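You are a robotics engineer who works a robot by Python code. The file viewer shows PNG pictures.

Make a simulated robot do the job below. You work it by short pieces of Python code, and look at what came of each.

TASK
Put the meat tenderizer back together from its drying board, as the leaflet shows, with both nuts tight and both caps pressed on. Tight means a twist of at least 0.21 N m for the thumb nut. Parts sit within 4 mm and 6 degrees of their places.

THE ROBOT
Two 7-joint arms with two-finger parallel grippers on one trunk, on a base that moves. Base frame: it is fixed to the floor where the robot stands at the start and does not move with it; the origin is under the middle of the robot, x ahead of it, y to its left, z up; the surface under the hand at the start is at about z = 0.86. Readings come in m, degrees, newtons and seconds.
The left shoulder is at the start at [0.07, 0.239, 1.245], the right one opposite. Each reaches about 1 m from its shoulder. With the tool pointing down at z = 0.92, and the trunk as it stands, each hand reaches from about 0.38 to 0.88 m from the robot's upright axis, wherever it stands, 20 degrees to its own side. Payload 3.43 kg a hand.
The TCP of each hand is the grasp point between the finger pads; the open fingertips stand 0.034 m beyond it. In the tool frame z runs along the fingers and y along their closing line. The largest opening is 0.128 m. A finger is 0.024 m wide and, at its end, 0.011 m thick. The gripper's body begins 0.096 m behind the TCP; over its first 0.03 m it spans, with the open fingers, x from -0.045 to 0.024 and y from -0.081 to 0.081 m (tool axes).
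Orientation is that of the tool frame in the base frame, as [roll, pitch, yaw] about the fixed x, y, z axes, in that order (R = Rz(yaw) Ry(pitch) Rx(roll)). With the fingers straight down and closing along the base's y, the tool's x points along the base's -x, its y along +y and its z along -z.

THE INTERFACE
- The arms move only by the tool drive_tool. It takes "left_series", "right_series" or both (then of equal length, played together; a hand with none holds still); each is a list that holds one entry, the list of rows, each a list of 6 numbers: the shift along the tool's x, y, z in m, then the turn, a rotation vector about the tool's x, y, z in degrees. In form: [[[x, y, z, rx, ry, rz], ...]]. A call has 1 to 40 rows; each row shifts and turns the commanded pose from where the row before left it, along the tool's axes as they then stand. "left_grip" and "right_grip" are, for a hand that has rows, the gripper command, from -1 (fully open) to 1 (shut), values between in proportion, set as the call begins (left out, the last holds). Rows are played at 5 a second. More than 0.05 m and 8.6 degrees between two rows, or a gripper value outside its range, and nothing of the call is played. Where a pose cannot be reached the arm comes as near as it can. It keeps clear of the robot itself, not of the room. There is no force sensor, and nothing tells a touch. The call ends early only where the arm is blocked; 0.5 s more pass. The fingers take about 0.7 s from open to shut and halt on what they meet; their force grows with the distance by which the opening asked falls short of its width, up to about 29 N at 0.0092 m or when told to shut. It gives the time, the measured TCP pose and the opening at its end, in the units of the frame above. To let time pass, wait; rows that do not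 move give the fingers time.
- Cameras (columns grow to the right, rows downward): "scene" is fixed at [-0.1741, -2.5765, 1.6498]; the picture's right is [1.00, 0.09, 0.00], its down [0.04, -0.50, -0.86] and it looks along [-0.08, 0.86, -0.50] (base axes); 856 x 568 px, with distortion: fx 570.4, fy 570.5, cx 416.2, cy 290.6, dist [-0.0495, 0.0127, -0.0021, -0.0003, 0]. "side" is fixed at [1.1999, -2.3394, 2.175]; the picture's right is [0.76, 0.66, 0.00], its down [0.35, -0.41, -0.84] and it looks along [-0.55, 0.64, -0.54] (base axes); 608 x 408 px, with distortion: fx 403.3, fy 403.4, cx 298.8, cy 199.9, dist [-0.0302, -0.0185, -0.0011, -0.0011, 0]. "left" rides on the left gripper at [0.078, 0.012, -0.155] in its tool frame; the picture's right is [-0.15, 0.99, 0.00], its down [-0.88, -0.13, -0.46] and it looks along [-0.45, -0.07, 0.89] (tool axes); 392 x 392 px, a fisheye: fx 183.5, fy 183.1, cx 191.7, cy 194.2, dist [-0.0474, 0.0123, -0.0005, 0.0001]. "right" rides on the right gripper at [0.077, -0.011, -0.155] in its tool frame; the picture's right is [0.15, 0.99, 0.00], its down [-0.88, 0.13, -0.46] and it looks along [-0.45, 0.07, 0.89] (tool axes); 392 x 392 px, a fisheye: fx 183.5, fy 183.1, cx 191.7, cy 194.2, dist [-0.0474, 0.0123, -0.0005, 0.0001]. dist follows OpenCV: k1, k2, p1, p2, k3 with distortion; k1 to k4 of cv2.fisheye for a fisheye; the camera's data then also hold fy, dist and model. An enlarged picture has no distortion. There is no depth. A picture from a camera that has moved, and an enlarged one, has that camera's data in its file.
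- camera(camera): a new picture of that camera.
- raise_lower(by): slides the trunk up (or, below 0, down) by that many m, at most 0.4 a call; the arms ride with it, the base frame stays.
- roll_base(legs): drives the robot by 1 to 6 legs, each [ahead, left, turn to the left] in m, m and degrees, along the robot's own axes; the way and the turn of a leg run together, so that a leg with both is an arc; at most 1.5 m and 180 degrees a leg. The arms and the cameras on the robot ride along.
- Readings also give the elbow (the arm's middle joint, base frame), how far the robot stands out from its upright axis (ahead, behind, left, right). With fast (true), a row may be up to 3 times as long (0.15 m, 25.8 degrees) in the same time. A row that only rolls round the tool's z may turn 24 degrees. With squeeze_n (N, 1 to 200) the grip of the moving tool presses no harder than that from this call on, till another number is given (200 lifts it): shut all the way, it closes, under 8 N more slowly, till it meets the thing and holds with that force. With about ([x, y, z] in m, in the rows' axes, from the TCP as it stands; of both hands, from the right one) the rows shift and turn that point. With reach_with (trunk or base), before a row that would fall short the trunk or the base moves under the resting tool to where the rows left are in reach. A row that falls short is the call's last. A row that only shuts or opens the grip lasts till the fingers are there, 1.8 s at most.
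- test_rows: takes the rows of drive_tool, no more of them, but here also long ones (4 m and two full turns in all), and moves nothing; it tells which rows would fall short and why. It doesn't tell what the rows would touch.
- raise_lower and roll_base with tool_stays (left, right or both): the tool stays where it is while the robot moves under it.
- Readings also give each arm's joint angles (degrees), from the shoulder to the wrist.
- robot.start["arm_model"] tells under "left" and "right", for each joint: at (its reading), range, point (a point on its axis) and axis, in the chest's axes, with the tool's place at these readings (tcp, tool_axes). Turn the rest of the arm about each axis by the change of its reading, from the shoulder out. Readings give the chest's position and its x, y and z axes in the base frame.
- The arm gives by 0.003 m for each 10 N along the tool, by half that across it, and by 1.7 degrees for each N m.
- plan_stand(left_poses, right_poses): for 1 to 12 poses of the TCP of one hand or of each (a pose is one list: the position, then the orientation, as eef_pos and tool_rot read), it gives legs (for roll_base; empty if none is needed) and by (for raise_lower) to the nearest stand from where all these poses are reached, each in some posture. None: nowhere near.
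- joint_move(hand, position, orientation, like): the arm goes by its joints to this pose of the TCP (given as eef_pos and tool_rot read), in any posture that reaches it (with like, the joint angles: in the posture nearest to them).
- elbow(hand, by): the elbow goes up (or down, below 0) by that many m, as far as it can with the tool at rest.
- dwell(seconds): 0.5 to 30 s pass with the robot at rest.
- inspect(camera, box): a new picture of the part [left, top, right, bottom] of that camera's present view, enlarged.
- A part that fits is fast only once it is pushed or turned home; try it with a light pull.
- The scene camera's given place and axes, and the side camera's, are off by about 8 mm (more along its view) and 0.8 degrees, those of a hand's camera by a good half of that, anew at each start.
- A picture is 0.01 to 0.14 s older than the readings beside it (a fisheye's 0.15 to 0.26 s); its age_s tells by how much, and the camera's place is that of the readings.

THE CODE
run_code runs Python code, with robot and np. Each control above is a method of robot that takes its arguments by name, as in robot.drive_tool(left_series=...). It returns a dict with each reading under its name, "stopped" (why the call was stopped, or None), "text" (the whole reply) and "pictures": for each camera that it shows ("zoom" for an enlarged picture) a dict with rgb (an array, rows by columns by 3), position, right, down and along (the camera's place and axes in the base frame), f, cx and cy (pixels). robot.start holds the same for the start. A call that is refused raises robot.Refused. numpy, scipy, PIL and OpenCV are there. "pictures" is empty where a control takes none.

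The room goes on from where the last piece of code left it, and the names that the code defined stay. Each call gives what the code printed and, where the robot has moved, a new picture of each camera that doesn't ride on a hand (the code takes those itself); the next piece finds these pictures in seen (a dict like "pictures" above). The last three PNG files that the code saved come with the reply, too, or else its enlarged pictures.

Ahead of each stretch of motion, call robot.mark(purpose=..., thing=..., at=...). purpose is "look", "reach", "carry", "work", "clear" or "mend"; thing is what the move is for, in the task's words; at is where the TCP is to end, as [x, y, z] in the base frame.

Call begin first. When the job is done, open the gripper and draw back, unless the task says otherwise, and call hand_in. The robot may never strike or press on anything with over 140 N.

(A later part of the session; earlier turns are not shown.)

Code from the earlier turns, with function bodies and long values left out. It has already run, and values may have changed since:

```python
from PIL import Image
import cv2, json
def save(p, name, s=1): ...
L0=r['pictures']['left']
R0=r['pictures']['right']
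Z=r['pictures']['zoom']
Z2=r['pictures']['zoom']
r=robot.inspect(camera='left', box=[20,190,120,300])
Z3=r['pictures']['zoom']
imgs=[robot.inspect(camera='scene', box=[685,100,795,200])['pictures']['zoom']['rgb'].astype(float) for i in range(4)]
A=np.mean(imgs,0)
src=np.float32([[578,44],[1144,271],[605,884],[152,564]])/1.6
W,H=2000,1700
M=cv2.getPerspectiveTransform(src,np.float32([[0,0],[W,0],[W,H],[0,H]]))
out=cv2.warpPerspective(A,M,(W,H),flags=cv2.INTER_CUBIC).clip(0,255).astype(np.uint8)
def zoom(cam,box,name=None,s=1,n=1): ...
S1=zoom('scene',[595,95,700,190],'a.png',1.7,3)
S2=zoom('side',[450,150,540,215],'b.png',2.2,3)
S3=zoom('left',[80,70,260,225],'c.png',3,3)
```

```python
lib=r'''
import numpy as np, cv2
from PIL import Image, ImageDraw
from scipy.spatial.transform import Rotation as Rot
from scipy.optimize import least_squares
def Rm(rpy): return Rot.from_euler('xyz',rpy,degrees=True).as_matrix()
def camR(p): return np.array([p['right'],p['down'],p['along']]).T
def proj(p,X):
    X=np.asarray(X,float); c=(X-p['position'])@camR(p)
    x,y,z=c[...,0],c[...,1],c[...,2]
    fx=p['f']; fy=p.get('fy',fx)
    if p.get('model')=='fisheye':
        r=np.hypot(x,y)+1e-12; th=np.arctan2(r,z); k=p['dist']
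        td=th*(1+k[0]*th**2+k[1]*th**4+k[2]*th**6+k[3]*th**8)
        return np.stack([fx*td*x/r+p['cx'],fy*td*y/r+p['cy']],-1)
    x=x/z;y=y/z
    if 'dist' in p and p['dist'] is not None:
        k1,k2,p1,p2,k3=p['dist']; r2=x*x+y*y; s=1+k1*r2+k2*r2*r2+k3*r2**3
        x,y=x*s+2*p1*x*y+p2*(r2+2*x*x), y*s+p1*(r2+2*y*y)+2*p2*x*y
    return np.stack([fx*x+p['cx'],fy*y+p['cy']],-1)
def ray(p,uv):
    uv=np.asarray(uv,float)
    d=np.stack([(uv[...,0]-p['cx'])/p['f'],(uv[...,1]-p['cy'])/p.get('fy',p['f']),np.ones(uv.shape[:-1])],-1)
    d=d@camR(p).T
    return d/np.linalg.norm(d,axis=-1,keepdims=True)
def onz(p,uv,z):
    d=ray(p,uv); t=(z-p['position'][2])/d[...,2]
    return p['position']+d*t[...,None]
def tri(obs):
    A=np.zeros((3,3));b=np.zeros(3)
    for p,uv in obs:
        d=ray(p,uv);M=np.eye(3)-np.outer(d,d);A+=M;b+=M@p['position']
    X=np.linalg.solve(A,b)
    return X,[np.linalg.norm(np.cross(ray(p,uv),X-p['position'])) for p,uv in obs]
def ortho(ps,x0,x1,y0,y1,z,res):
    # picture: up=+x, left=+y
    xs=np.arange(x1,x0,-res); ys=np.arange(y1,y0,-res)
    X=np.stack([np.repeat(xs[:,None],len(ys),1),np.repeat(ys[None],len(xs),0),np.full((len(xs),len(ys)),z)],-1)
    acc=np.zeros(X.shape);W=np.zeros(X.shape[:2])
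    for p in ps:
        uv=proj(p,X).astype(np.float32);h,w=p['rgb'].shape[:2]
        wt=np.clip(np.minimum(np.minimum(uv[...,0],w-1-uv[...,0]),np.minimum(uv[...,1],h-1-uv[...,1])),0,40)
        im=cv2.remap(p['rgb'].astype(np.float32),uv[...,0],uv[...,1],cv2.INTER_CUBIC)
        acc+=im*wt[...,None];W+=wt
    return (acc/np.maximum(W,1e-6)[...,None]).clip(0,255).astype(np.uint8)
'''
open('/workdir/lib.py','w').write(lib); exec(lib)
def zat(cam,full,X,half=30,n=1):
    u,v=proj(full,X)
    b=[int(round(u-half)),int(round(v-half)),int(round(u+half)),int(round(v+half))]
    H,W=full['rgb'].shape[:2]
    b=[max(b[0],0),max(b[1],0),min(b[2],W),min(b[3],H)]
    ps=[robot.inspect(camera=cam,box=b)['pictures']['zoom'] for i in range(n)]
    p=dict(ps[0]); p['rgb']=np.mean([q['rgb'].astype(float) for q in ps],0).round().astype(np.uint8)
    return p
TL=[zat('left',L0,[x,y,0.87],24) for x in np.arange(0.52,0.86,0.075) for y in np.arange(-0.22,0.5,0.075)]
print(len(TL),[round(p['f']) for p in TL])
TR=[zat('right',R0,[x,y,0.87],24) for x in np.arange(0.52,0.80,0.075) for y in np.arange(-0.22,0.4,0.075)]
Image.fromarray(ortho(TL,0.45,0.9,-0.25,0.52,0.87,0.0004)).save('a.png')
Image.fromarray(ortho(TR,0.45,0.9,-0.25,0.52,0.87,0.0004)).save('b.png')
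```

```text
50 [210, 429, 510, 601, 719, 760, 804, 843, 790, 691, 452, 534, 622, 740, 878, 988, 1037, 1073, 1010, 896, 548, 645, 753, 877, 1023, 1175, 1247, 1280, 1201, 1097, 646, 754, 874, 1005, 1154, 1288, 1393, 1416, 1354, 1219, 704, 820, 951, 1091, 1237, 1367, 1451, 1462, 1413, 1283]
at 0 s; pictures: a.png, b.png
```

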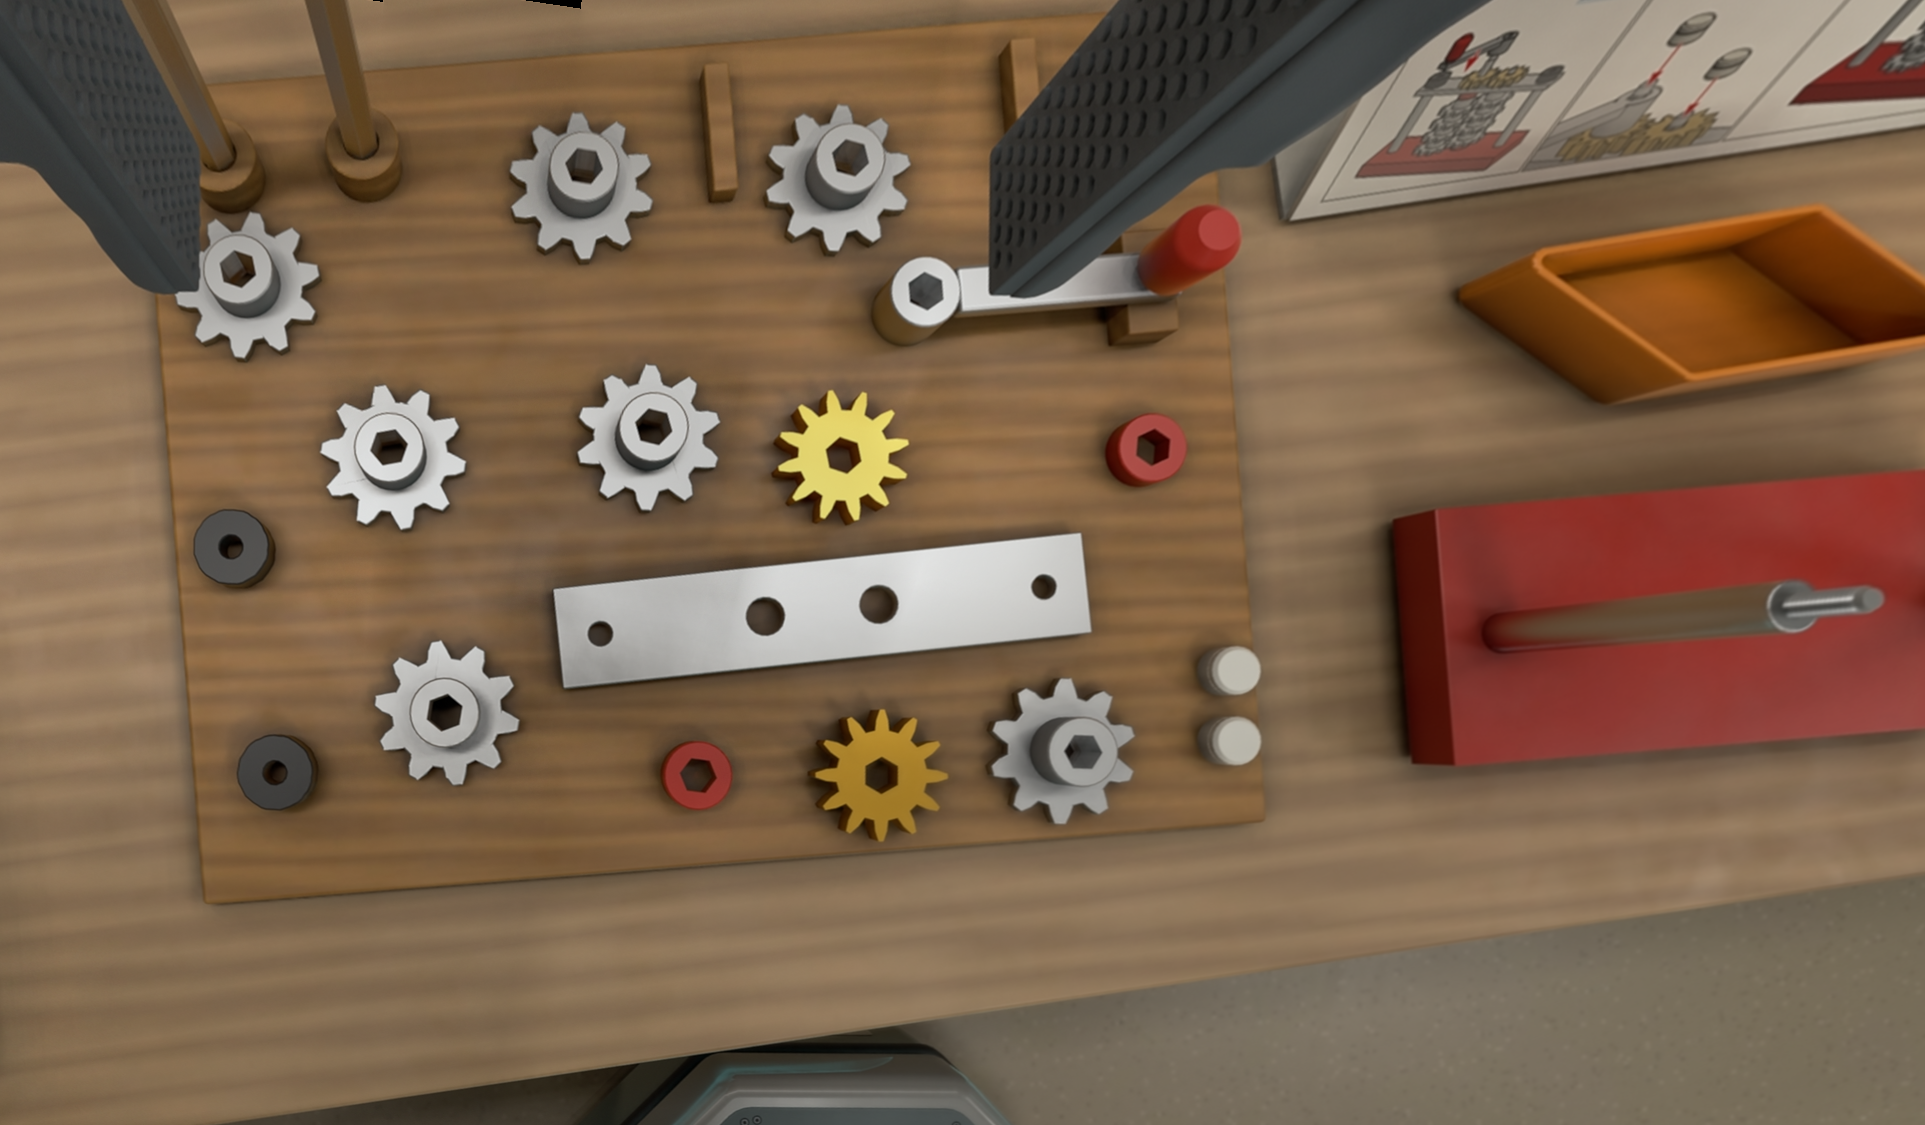

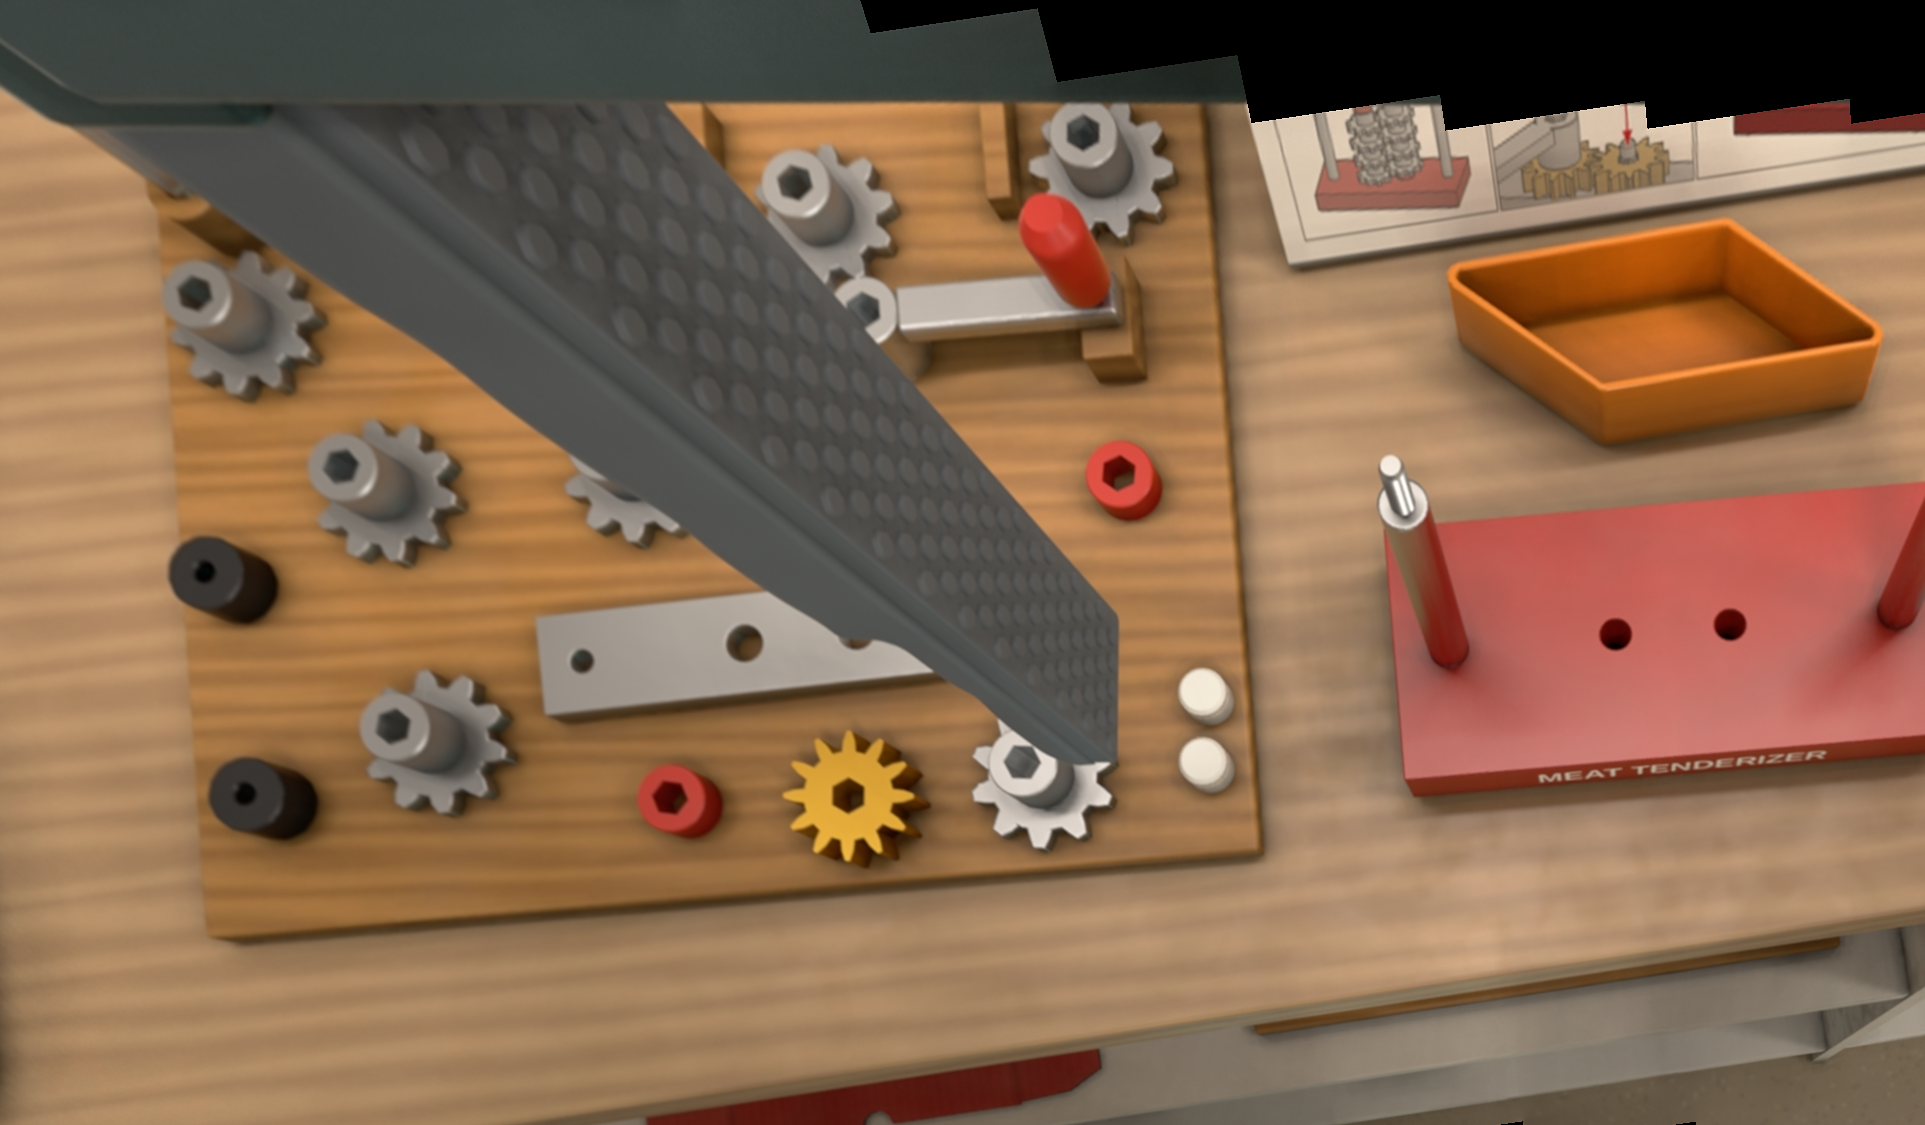

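```python
st=robot.start
def T_of(r,h): return np.array(r[h+'_eef_pos']),Rm(r[h+'_tool_rot'])
for h,P in (('left',L0),('right',R0)):
    p,R=T_of(st,h); print(h,p,st[h+'_tool_rot'],(P['position']-p)@R); print(R.T@camR(P))
def planeview(ps,O,a,b,na,nb,res):
    # picture: right=a, down=b ; O = top-left
    i=np.arange(na)*res;j=np.arange(nb)*res
    X=O+i[None,:,None]*a+j[:,None,None]*b
    acc=np.zeros(X.shape);W=np.zeros(X.shape[:2])
    for p in ps:
        uv=proj(p,X).astype(np.float32);h,w=p['rgb'].shape[:2]
        wt=np.clip(np.minimum(np.minimum(uv[...,0],w-1-uv[...,0]),np.minimum(uv[...,1],h-1-uv[...,1])),0,40)
        im=cv2.remap(p['rgb'].astype(np.float32),uv[...,0],uv[...,1],cv2.INTER_CUBIC)
        acc+=im*wt[...,None];W+=wt
    return (acc/np.maximum(W,1e-6)[...,None]).clip(0,255).astype(np.uint8)
FT={}
outs=[]
for h,P in (('left',L0),('right',R0)):
    p,R=T_of(st,h); w=st[h+'_gripper_width']
    for s in (-1,1):
        ts=[zat(h,P,p+R@np.array([0,s*w/2,z]),24,3) for z in (0.025,-0.01,-0.04,-0.065)]
        FT[h,s]=ts
        im=planeview(ts,p+R@np.array([-0.024,s*w/2,-0.09]),R[:,0],R[:,2],480,1400,0.0001)
        outs.append(np.clip(im*1.8,0,255).astype(np.uint8))
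Image.fromarray(np.hstack(outs)).save('a.png')
```

```text
left [0.6858 0.3085 1.1787] [-180.0, -0.1, -180.0] [ 0.07826919  0.0121     -0.15416363]
[[-1.46498555e-01 -8.79502789e-01 -4.52752480e-01]
 [ 9.89200000e-01 -1.30700000e-01 -6.62000000e-02]
 [-9.55689539e-04 -4.57535718e-01  8.89111152e-01]]
right [ 0.5101 -0.1154  1.2019] [180.0, -0.1, 179.9] [ 0.07814969 -0.01173594 -0.15466384]
[[ 0.14802411 -0.87977473 -0.45163852]
 [ 0.98904315  0.13243709  0.06628565]
 [ 0.00145835 -0.45653619  0.8897131 ]]
at 0 s; pictures: a.png
```

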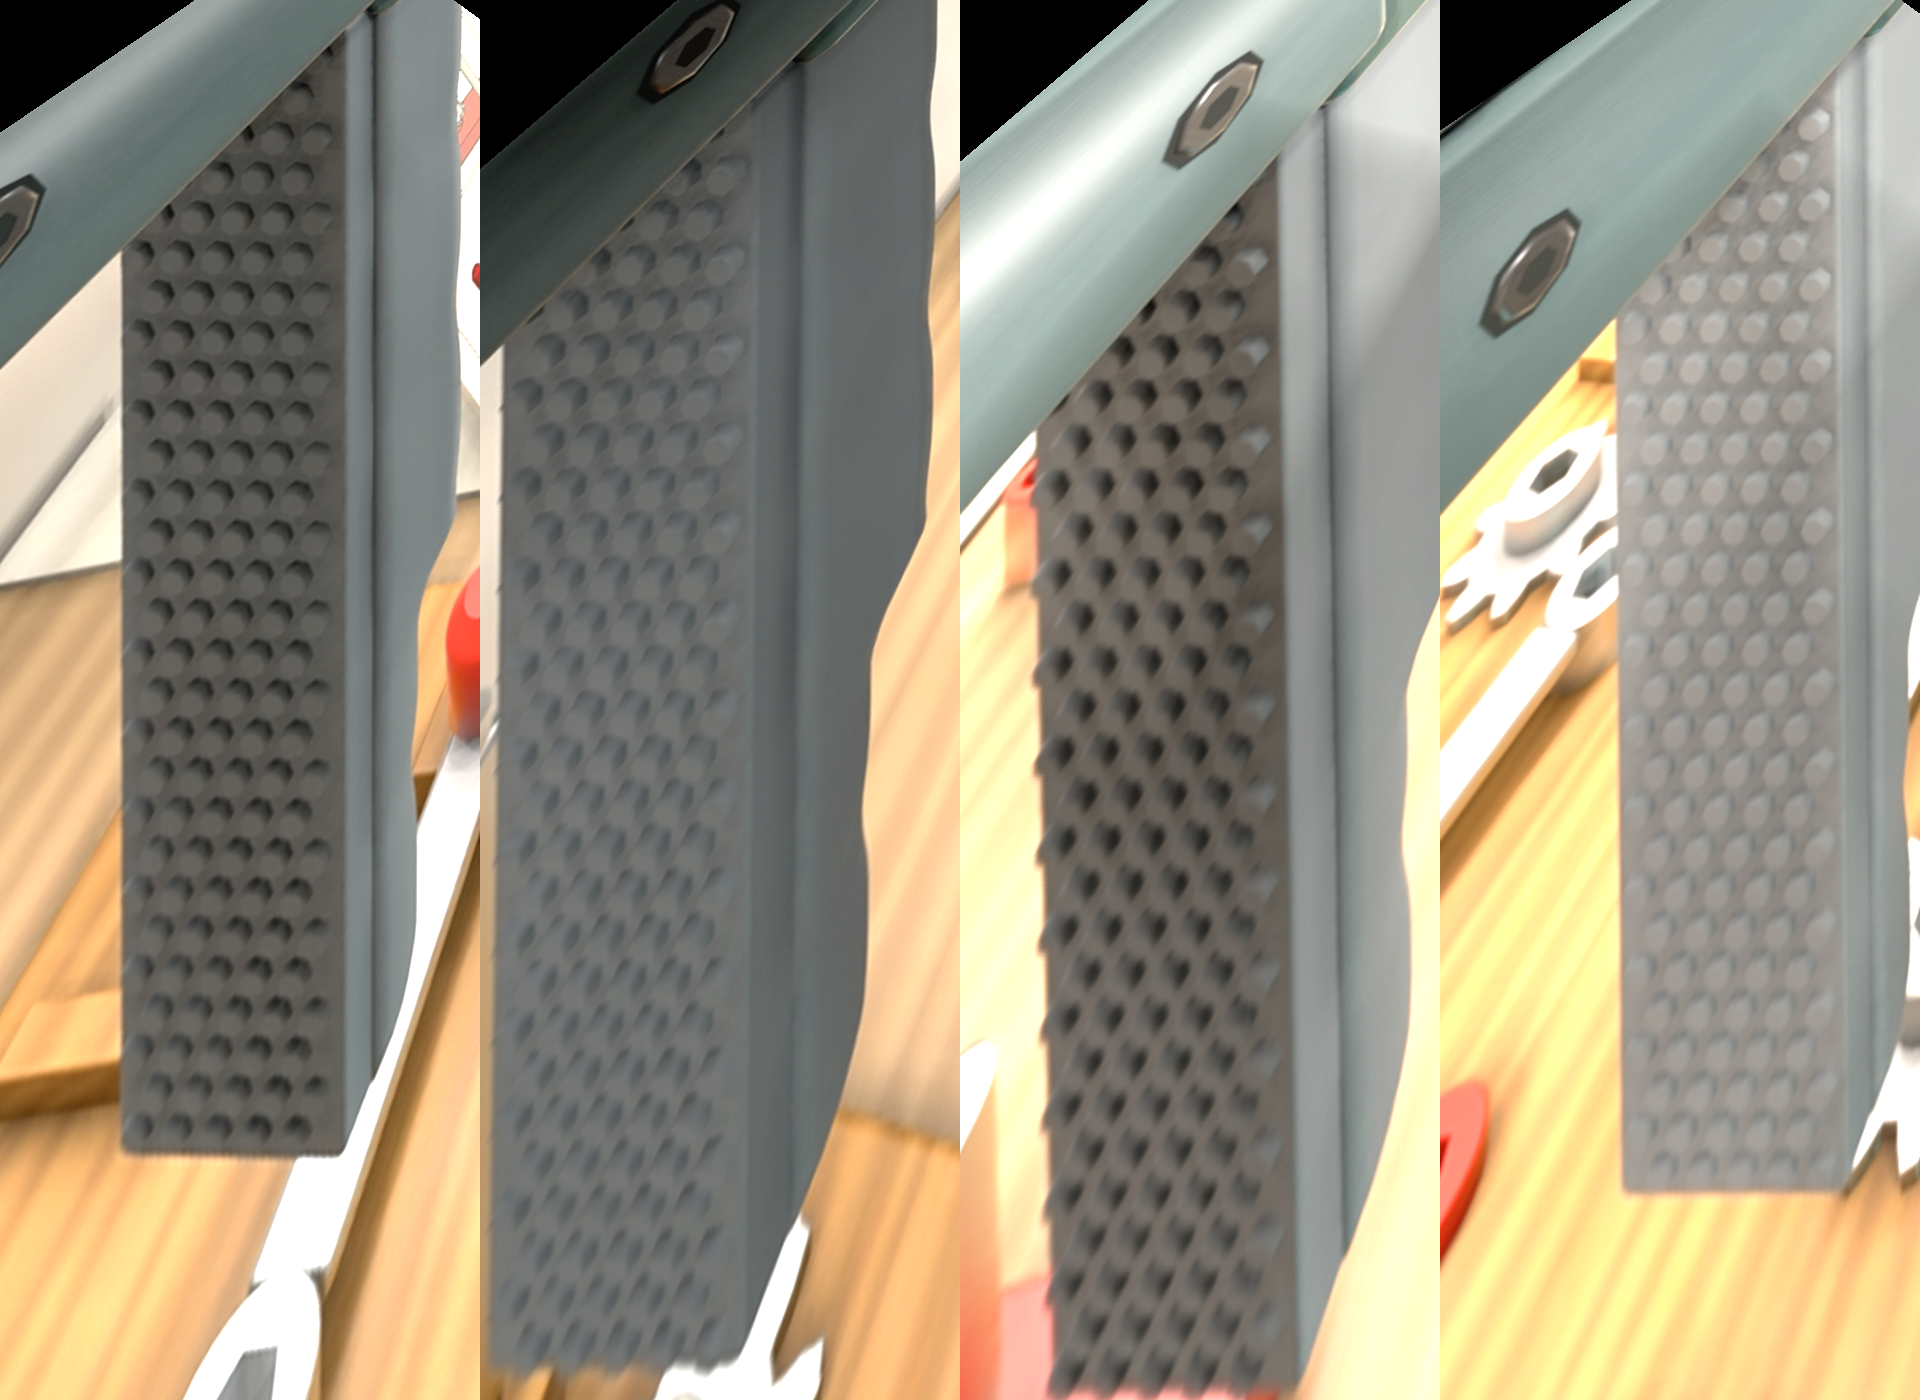

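```python
from scipy.ndimage import gaussian_filter
def edge_pts(im,p0,p1,n,hw):
    g=gaussian_filter(im.astype(float),(1.5,1.5,0))
    p0=np.array(p0,float);p1=np.array(p1,float);d=(p1-p0)/np.linalg.norm(p1-p0);nn=np.array([-d[1],d[0]])
    out=[]
    for t in np.linspace(0,1,n):
        c=p0+(p1-p0)*t; s=np.arange(-hw,hw+.01,0.25); a=np.arange(-10,11,2.)
        P=(c+s[:,None,None]*nn+a[None,:,None]*d).astype(np.float32)
        v=cv2.remap(g.astype(np.float32),P[...,0],P[...,1],cv2.INTER_CUBIC).mean(1)
        gr=np.linalg.norm(np.gradient(v,axis=0),axis=1); gr=gaussian_filter(gr,3)
        out.append(c+s[np.argmax(gr)]*nn)
    return np.array(out)
E={('left',-1):[((122,280),(122,1130)),((345,80),(345,1110)),((140,1155),(325,1155))],
   ('left',1):[((23,370),(11,1330)),((277,150),(265,1320)),((30,1366),(245,1366))],
   ('right',-1):[((77,460),(92,1360)),((317,200),(340,1340)),((110,1390),(320,1392))],
   ('right',1):[((176,340),(183,1170)),((398,100),(402,1160)),((200,1191),(385,1192))]}
FOBS={'left':[],'right':[]}; vis=[]
for (h,s),es in E.items():
    p,R=T_of(st,h); w=st[h+'_gripper_width']; P=L0 if h=='left' else R0
    O=p+R@np.array([-0.024,s*w/2,-0.09])
    im=planeview(FT[h,s],O,R[:,0],R[:,2],480,1450,0.0001)
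    v=np.clip(im*1.8,0,255).astype(np.uint8)
    for k,(a,b) in enumerate(es):
        pts=edge_pts(im,a,b,16 if k<2 else 6,8)
        for q in pts:
            cv2.circle(v,tuple(int(round(c)) for c in q),3,(255,0,0),-1)
            X=O+q[0]*1e-4*R[:,0]+q[1]*1e-4*R[:,2]
            d=(X-P['position'])@camR(P); FOBS[h].append((s,k,w,d/np.linalg.norm(d)))
    vis.append(v)
Image.fromarray(np.hstack(vis)).save('a.png')
NOM={}
for h,P in (('left',L0),('right',R0)):
    p,R=T_of(st,h); U,_,Vt=np.linalg.svd(R.T@camR(P)); NOM[h]=((P['position']-p)@R,U@Vt)
def fres(h,x,a,zt,d):
    t=NOM[h][0]+x[:3]; Rc=Rot.from_rotvec(x[3:6]).as_matrix()@NOM[h][1]; r=[]
    for s,k,w,dc in FOBS[h]:
        y=s*(w/2+d)
        if k==2: A=np.array([0,y,zt]);u=np.array([1.,0,0])
        else: A=np.array([a*(-1 if k==0 else 1),y,0]);u=np.array([0,0,1.])
        n=np.cross(A-t,u);n/=np.linalg.norm(n); r.append(n@(Rc@dc))
    return np.array(r)
def f(x):
    return np.r_[fres('left',x[:6],x[12],0.034,x[13])/0.0005,fres('right',x[6:12],x[12],0.034,x[13])/0.0005,x[0:3]/0.004,x[3:6]/0.008,x[6:9]/0.004,x[9:12]/0.008,(x[12]-0.012)/0.001,(x[13]-0.0004)/0.0005]
s_=least_squares(f,np.r_[np.zeros(12),0.012,0.0004],loss='soft_l1',x_scale=1e-3)
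x=s_.x;print(x[:3]*1e3,np.degrees(x[3:6]),x[6:9]*1e3,np.degrees(x[9:12]),x[12:]*1e3,np.std(s_.fun))
C=np.linalg.inv(s_.jac.T@s_.jac);print(np.sqrt(np.diag(C))*1e3)
xF=x.copy()
```

```text
[ 3.7069327   1.58286801 -0.81302761] [-0.32776768  0.34460981 -0.42224051] [ 0.55091592 -4.04352402 -2.44572797] [-0.1688107  -0.85104495 -0.12227972] [11.76641764  0.18197686] 1.4061535485484935
[0.63845388 0.23803247 1.4566842  0.61298417 0.77056098 1.13536195
 0.6133403  0.21986895 1.47402299 0.48319225 0.69687762 1.09624358
 0.0922971  0.49398436]
at 0 s; pictures: a.png
```

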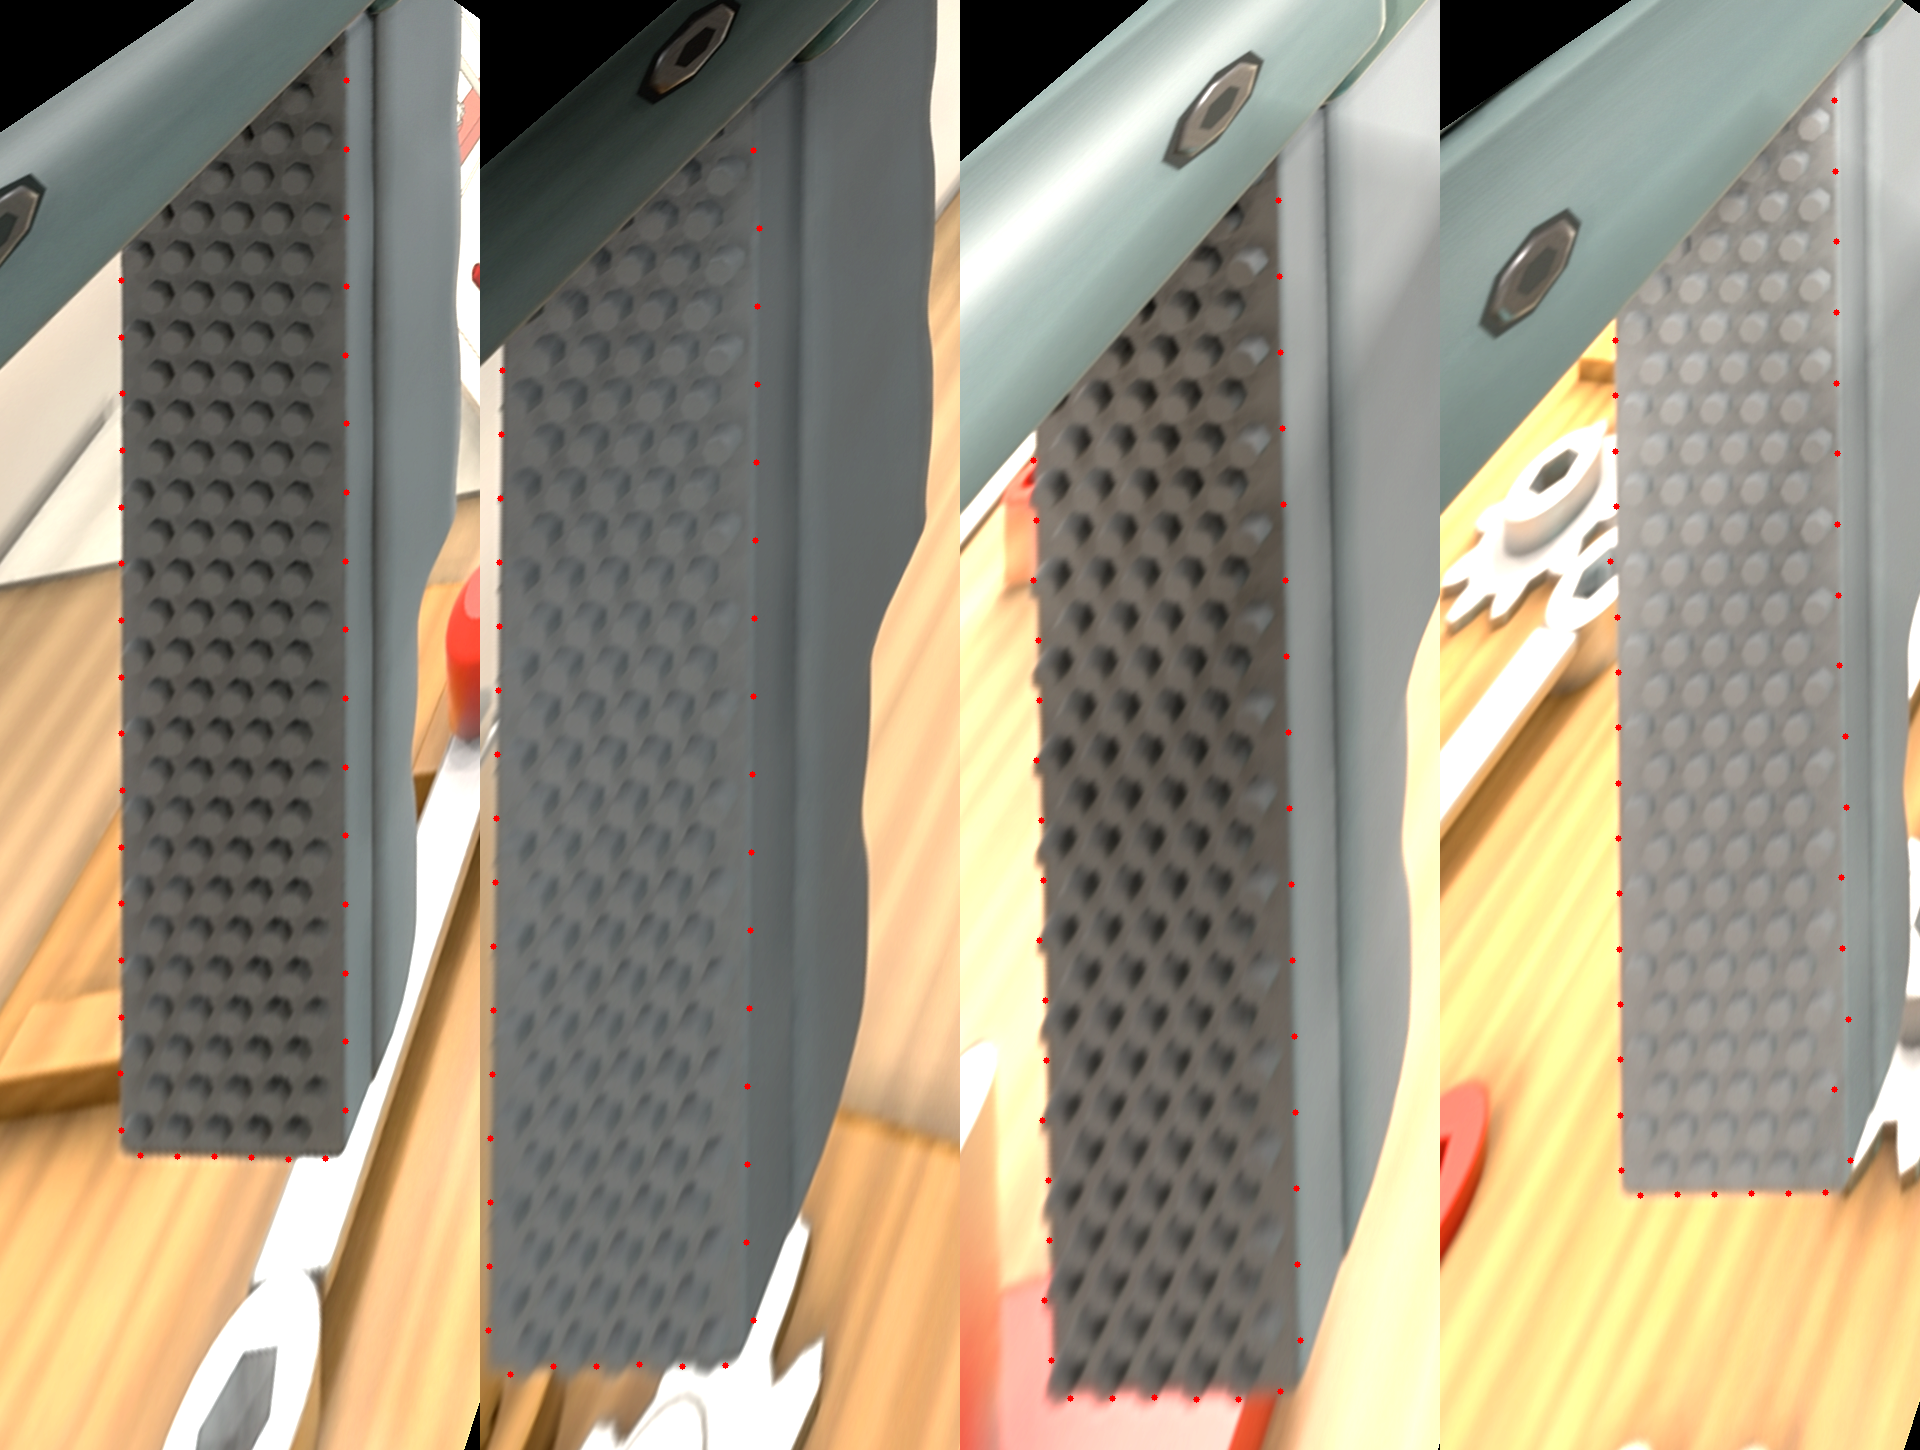

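```python
r=robot.camera(camera='left'); print(r.keys(), r['text']); print(r['pictures']['left']['position'],r['pictures']['left']['along'],L0['position'],L0['along'])
def o2X(u,v): return np.array([0.9-v*0.0004,0.52-u*0.0004,0.87])
FL={'bNL':(205,903),'bNR':(1263,820),'nutA':(274,772),'nutB':(231,546),'b1':(444,712),'b2':(388,447),'b3':(237,269),'sp1':(698,775),'g1':(881,775),'b4':(1083,751),'cap1':(1237,740),'cap2':(1236,669),'sp2':(1153,447),'b5':(850,157),'ph1':(600,633),'ph2':(765,616),'ph3':(878,604),'ph4':(1043,586),'knob':(1217,233),'postL':(1872,598),'shL':(1793,606),'cNL':(1455,764),'cFL':(1436,510),'b6':(654,427),'b7':(584,164),'g2':(844,455),'crank':(926,290),'plNL':(563,687),'plFL':(554,589),'plNR':(1091,632),'plFR':(1081,533)}
FR={'bNL':(209,937),'bNR':(1258,850),'nutA':(245,793),'nutB':(205,571),'b1':(393,727),'b2':(341,465),'b3':(195,293),'sp1':(670,798),'g1':(848,796),'b4':(1022,762),'cap1':(1203,761),'cap2':(1202,692),'sp2':(1118,473),'b5':(794,182),'ph1':(581,660),'ph2':(744,642),'knob':(1044,220),'postL':(1390,465),'shL':(1403,503),'cNL':(1405,779),'hL':(1615,634),'hR':(1729,624),'b8':(1083,131),'crank':(863,309),'plNL':(545,715),'plFL':(536,619)}
FS={'nutA':(366,389),'nutB':(534,386),'b1':(446,412),'b2':(643,407),'b3':(751,381),'sp1':(437,487),'g1':(475,526),'b4':(537,552),'cap1':(576,618),'cap2':(638,620),'sp2':(815,604),'ph1':(535,473),'ph2':(583,512),'ph3':(618,539),'ph4':(669,580),'postL':(795,400),'postR':(957,518),'shL':(785,446),'shR':(945,568),'sLong':(907,65),'sShort':(938,140),'hL':(788,725),'hR':(827,759),'cNL':(605,662),'cFL':(831,665),'cNR':(779,828),'cFR':(1028,831),'b6':(715,463),'b7':(908,454),'b8':(1101,584),'crank':(884,524),'bNL':(244,399),'bNR':(506,655),'knob':(980,494),'skLong':(836,379),'skShort':(877,409),'plNR':(638,594),'plFR':(723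,594)}
FD={'nutA':(576,211),'nutB':(766,251),'b2':(809,304),'b1':(583,257),'b3':(993,304),'sp1':(455,335),'sp2':(601,566),'b6':(759,386),'b7':(999,432),'b5':(940,518),'g2':(683,459),'ph1':(598,346),'ph2':(567,400),'ph3':(544,438),'ph4':(511,497),'postL':(400,383),'postR':(281,551),'shL':(392,422),'shR':(270,592),'sLong':(1193,41),'sShort':(1154,130),'hL':(294,681),'cNL':(241,566),'cFL':(465,631),'cNR':(85,779),'cFR':(323,856),'bNL':(487,185),'bNR':(233,529),'cap1':(322,513),'knob':(778,511),'skShort':(1070,374),'plNR':(459,506),'plFR':(545,526),'plNL':(565,323),'plFL':(647,341)}
VIEWS={}  # name -> (cam, position, R)
OBS=[]    # (view, feat, dir_cam, sigma)
def addview(n,cam,p): VIEWS[n]=(cam,np.array(p['position']),camR(p))
def dcam(p,X):
    d=(X-p['position'])@camR(p); return d/np.linalg.norm(d)
addview('L0','left',L0);addview('R0','right',R0);addview('S','scene',S1);addview('D','side',S2)
for k,uv in FL.items(): OBS.append(('L0',k,dcam(L0,o2X(*uv)),0.001))
for k,uv in FR.items(): OBS.append(('R0',k,dcam(R0,o2X(*uv)),0.001))
for k,uv in FS.items(): OBS.append(('S',k,ray(S1,(np.array(uv)+.5)/1.7-.5)@camR(S1),0.00025))
for k,uv in FD.items(): OBS.append(('D',k,ray(S2,(np.array(uv)+.5)/2.2-.5)@camR(S2),0.0003))
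for k,uv in {'sLong':(1099,1046),'sShort':(956,1036)}.items(): OBS.append(('L0',k,ray(S3,(np.array(uv)+.5)/3-.5)@camR(S3),0.003))
CAMS=['left','right','scene','side']
def campose(cam,pos,Rc,c):
    # c: 6 corrections (hand: in tool axes; fixed: in base axes)
    if cam in NOM:
        Rt=Rc@NOM[cam][1].T
        return pos+Rt@c[:3], Rt@Rot.from_rotvec(c[3:]).as_matrix()@NOM[cam][1]
    return pos+c[:3], Rot.from_rotvec(c[3:]).as_matrix()@Rc
CAL={'left':xF[:6].copy(),'right':xF[6:12].copy(),'scene':np.zeros(6),'side':np.zeros(6)}
PT={}
def BA(sp=0.0004,sr=0.001,verbose=True):
    from collections import Counter
    from scipy.sparse import lil_matrix
    cnt=Counter(o[1] for o in OBS); names=[k for k in cnt if cnt[k]>=2]; idx={k:i for i,k in enumerate(names)}
    obs=[o for o in OBS if o[1] in idx]; vn=list(VIEWS); vi={k:i for i,k in enumerate(vn)}
    P0=[]
    for k in names:
        A=np.zeros((3,3));b=np.zeros(3)
        for o in obs:
            if o[1]==k:
                cam,pos,Rc=VIEWS[o[0]];pos,Rc=campose(cam,pos,Rc,CAL[cam]);d=Rc@o[2];M=np.eye(3)-np.outer(d,d);M=M/(1 if cam in NOM else 9);A+=M;b+=M@pos
        P0.append(np.linalg.solve(A,b))
    ov=np.array([vi[o[0]] for o in obs]);of=np.array([idx[o[1]] for o in obs]);od=np.array([o[2] for o in obs]);osg=np.array([o[3] for o in obs])
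    nv=len(vn)
    def res(x):
        c={k:x[6*i:6*i+6] for i,k in enumerate(CAMS)}; dv=x[26:26+6*nv].reshape(nv,6); P=x[26+6*nv:].reshape(-1,3)
        Ps=[];Rs=[]
        for i,k in enumerate(vn):
            cam,pos,Rc=VIEWS[k];pos,Rc=campose(cam,pos,Rc,c[cam])
            dR=Rot.from_rotvec(dv[i,3:]).as_matrix()
            if cam in NOM:
                tcp=pos-Rc@NOM[cam][1].T@NOM[cam][0]; pos=tcp+dR@(pos-tcp)
            Ps.append(pos+dv[i,:3]);Rs.append(dR@Rc)
        Ps=np.array(Ps);Rs=np.array(Rs)
        d=np.einsum('ni,nij->nj',P[of]-Ps[ov],Rs[ov]);d/=np.linalg.norm(d,axis=1,keepdims=True)
        e=(d-od)/osg[:,None]
        return np.r_[e.ravel(),fres('left',c['left'],x[24],0.034,x[25])/0.0015,fres('right',c['right'],x[24],0.034,x[25])/0.0015,
          c['left'][:3]/0.004,c['left'][3:]/0.008,c['right'][:3]/0.004,c['right'][3:]/0.008,c['scene'][:3]/0.012,c['scene'][3:]/0.012,c['side'][:3]/0.012,c['side'][3:]/0.012,
          (x[24]-0.012)/0.0005,(x[25]-0.0003)/0.0003,dv[:,:3].ravel()/sp,dv[:,3:].ravel()/sr]
    x0=np.r_[np.concatenate([CAL[k] for k in CAMS]),0.0118,0.0003,np.zeros(6*nv),np.array(P0).ravel()]
    s=least_squares(res,x0,loss='soft_l1',x_scale=1e-3,max_nfev=40)
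    for i,k in enumerate(CAMS): CAL[k]=s.x[6*i:6*i+6]
    for k in names: PT[k]=s.x[26+6*nv:].reshape(-1,3)[idx[k]]
    C=np.sqrt(np.diag(np.linalg.inv(s.jac.T@s.jac)))
    e=np.linalg.norm(s.fun[:3*len(obs)].reshape(-1,3),axis=1)
    if verbose:
        for i,k in enumerate(CAMS): print(k,(CAL[k][:3]*1e3).round(2),np.degrees(CAL[k][3:]).round(3),'sd',(C[6*i:6*i+3]*1e3).round(2),np.degrees(C[6*i+3:6*i+6]).round(3))
        print('rms',np.sqrt(np.mean(e**2)),s.x[24:26],[(o[0],o[1],round(v,1)) for o,v in zip(obs,e) if v>2.5])
        dv=s.x[26:26+6*nv].reshape(nv,6)
        for i,k in enumerate(vn): print(' ',k,(dv[i,:3]*1e3).round(2),np.degrees(dv[i,3:]).round(3))
    return s
np.set_printoptions(suppress=True,precision=4,linewidth=160)
s=BA()
for k in sorted(PT): print(k,PT[k])
```

```text
dict_keys(['stopped', 'text', 'taken', 'pictures']) taken
[0.6078 0.3206 1.333 ] [ 0.4512 -0.0662 -0.8899] [0.6078 0.3206 1.333 ] [ 0.4512 -0.0662 -0.8899]
left [ 3.86  1.85 -0.92] [-0.276  0.283 -0.362] sd [0.44 0.34 0.93] [0.067 0.093 0.1  ]
right [ 0.43 -4.04 -2.57] [-0.16  -0.772 -0.124] sd [0.41 0.29 0.94] [0.056 0.087 0.092]
scene [-2.1  16.29 -7.03] [-0.203 -0.634 -0.248] sd [5.51 7.03 6.47] [0.126 0.185 0.116]
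side [ 7.17 -6.34  8.33] [ 0.044  0.203 -0.186] sd [6.55 5.71 7.15] [0.134 0.196 0.126]
rms 0.5869896631775657 [0.0118 0.0002] []
  L0 [ 0.08 -0.02  0.2 ] [-0.014 -0.002  0.006]
  R0 [-0.08  0.01 -0.2 ] [-0.014  0.018  0.011]
  S [-0.    0.01 -0.01] [-0.001 -0.003 -0.002]
  D [ 0.01 -0.01  0.01] [ 0.     0.001 -0.001]
b1 [0.6087 0.3455 0.8903]
b2 [0.7102 0.3675 0.8903]
b3 [0.7782 0.4259 0.8902]
b4 [0.5954 0.101  0.8905]
b5 [0.8215 0.1918 0.8911]
b6 [0.7184 0.2657 0.8905]
b7 [0.8183 0.2933 0.8908]
b8 [0.8419 0.0794 0.8909]
bNL [0.5316 0.4426 0.8677]
bNR [0.5675 0.0166 0.8668]
cFL [ 0.6899 -0.0377  0.8844]
cFR [ 0.709  -0.2548  0.8841]
cNL [ 0.5913 -0.046   0.8842]
cNR [ 0.6089 -0.2605  0.8831]
cap1 [0.5997 0.035  0.8792]
cap2 [0.6274 0.0357 0.8792]
crank [0.7702 0.1632 0.8924]
g1 [0.5854 0.1748 0.8808]
g2 [0.7102 0.1903 0.8811]
hL [ 0.6478 -0.1283  0.8849]
hR [ 0.6519 -0.173   0.8848]
knob [0.7766 0.0757 0.93  ]
nutA [0.585  0.4121 0.8825]
nutB [0.673  0.4293 0.8826]
ph1 [0.6404 0.2847 0.8771]
ph2 [0.6477 0.2197 0.877 ]
ph3 [0.6526 0.1753 0.8771]
ph4 [0.6601 0.1103 0.8768]
plFL [0.6574 0.303  0.8775]
plFR [0.6811 0.0951 0.8758]
plNL [0.6191 0.2992 0.8763]
plNR [0.6423 0.0906 0.8752]
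postL [ 0.6423 -0.0631  1.0057]
postR [ 0.6573 -0.2385  1.0058]
sLong [0.8222 0.433  1.0446]
sShort [0.8266 0.3781 1.0204]
shL [ 0.6424 -0.0632  0.9859]
shR [ 0.6573 -0.2386  0.9857]
skShort [0.827  0.3773 0.89  ]
sp1 [0.5846 0.2462 0.8794]
sp2 [0.7143 0.0693 0.8798]
at 0 s; pictures: none, as the robot has not moved
```

```python
def fix(p,cam):
    q=dict(p); pos,Rc=campose(cam,np.array(p['position']),camR(p),CAL[cam])
    q['position']=pos;q['right'],q['down'],q['along']=Rc.T; return q
def full(cam): return robot.camera(camera=cam)['pictures'][cam]
FULL={'scene':st['pictures']['scene'],'side':st['pictures']['side']}
def look(cam,X,half=None,n=2,fl=None):
    fl=fl or FULL.get(cam) or full(cam)
    if half is None: half={'scene':47,'side':34}.get(cam,26)
    return fix(zat(cam,fix(fl,cam),X,half,n),cam)
def top(p,c,r=0.035,res=0.00015,z=None):
    return ortho(p if isinstance(p,list) else [p],c[0]-r,c[0]+r,c[1]-r,c[1]+r,c[2] if z is None else z,res)
def grid(ims,nc,name):
    h=max(i.shape[0] for i in ims);w=max(i.shape[1] for i in ims);nr=-(-len(ims)//nc)
    o=np.zeros((nr*h,nc*w,3),np.uint8)
    for k,i in enumerate(ims): o[k//nc*h:k//nc*h+i.shape[0],k%nc*w:k%nc*w+i.shape[1]]=i
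    Image.fromarray(o).save(name)
def side(p,c,w=0.04,h=0.04,res=0.00015):
    # vertical plane through c facing the camera
    c=np.array(c,float);d=c-(p[0] if isinstance(p,list) else p)['position'];d[2]=0;d/=np.linalg.norm(d);a=np.array([d[1],-d[0],0])
    return planeview(p if isinstance(p,list) else [p],c-a*w+np.array([0,0,h]),a,np.array([0,0,-1.]),int(round(2*w/res)),int(round(2*h/res)),res)
Z0={k:look('left',PT[k],20,3,L0) for k in ['b1','b2','b6','g1','g2','sp1','nutA','crank','ph2','ph1','cap1','b7']}
grid([top(Z0[k],PT[k],0.03,0.000125) for k in Z0],4,'a.png')
pS=look('scene',PT['sLong']-[0,0,0.08],n=4); pD=look('side',PT['sLong']-[0,0,0.08],n=4)
pLs=[look('left',PT['sShort']-[0,0,z],20,3,L0) for z in (0,0.06,0.12)]
grid([side(pS,(PT['sLong']+PT['sShort'])/2-[0,0,0.075],0.04,0.1,0.00017),side(pD,(PT['sLong']+PT['sShort'])/2-[0,0,0.075],0.04,0.1,0.00017),side(pLs,(PT['sLong']+PT['sShort'])/2-[0,0,0.075],0.05,0.1,0.00017)],3,'b.png')
```

```text
at 0 s; pictures: a.png, b.png
```

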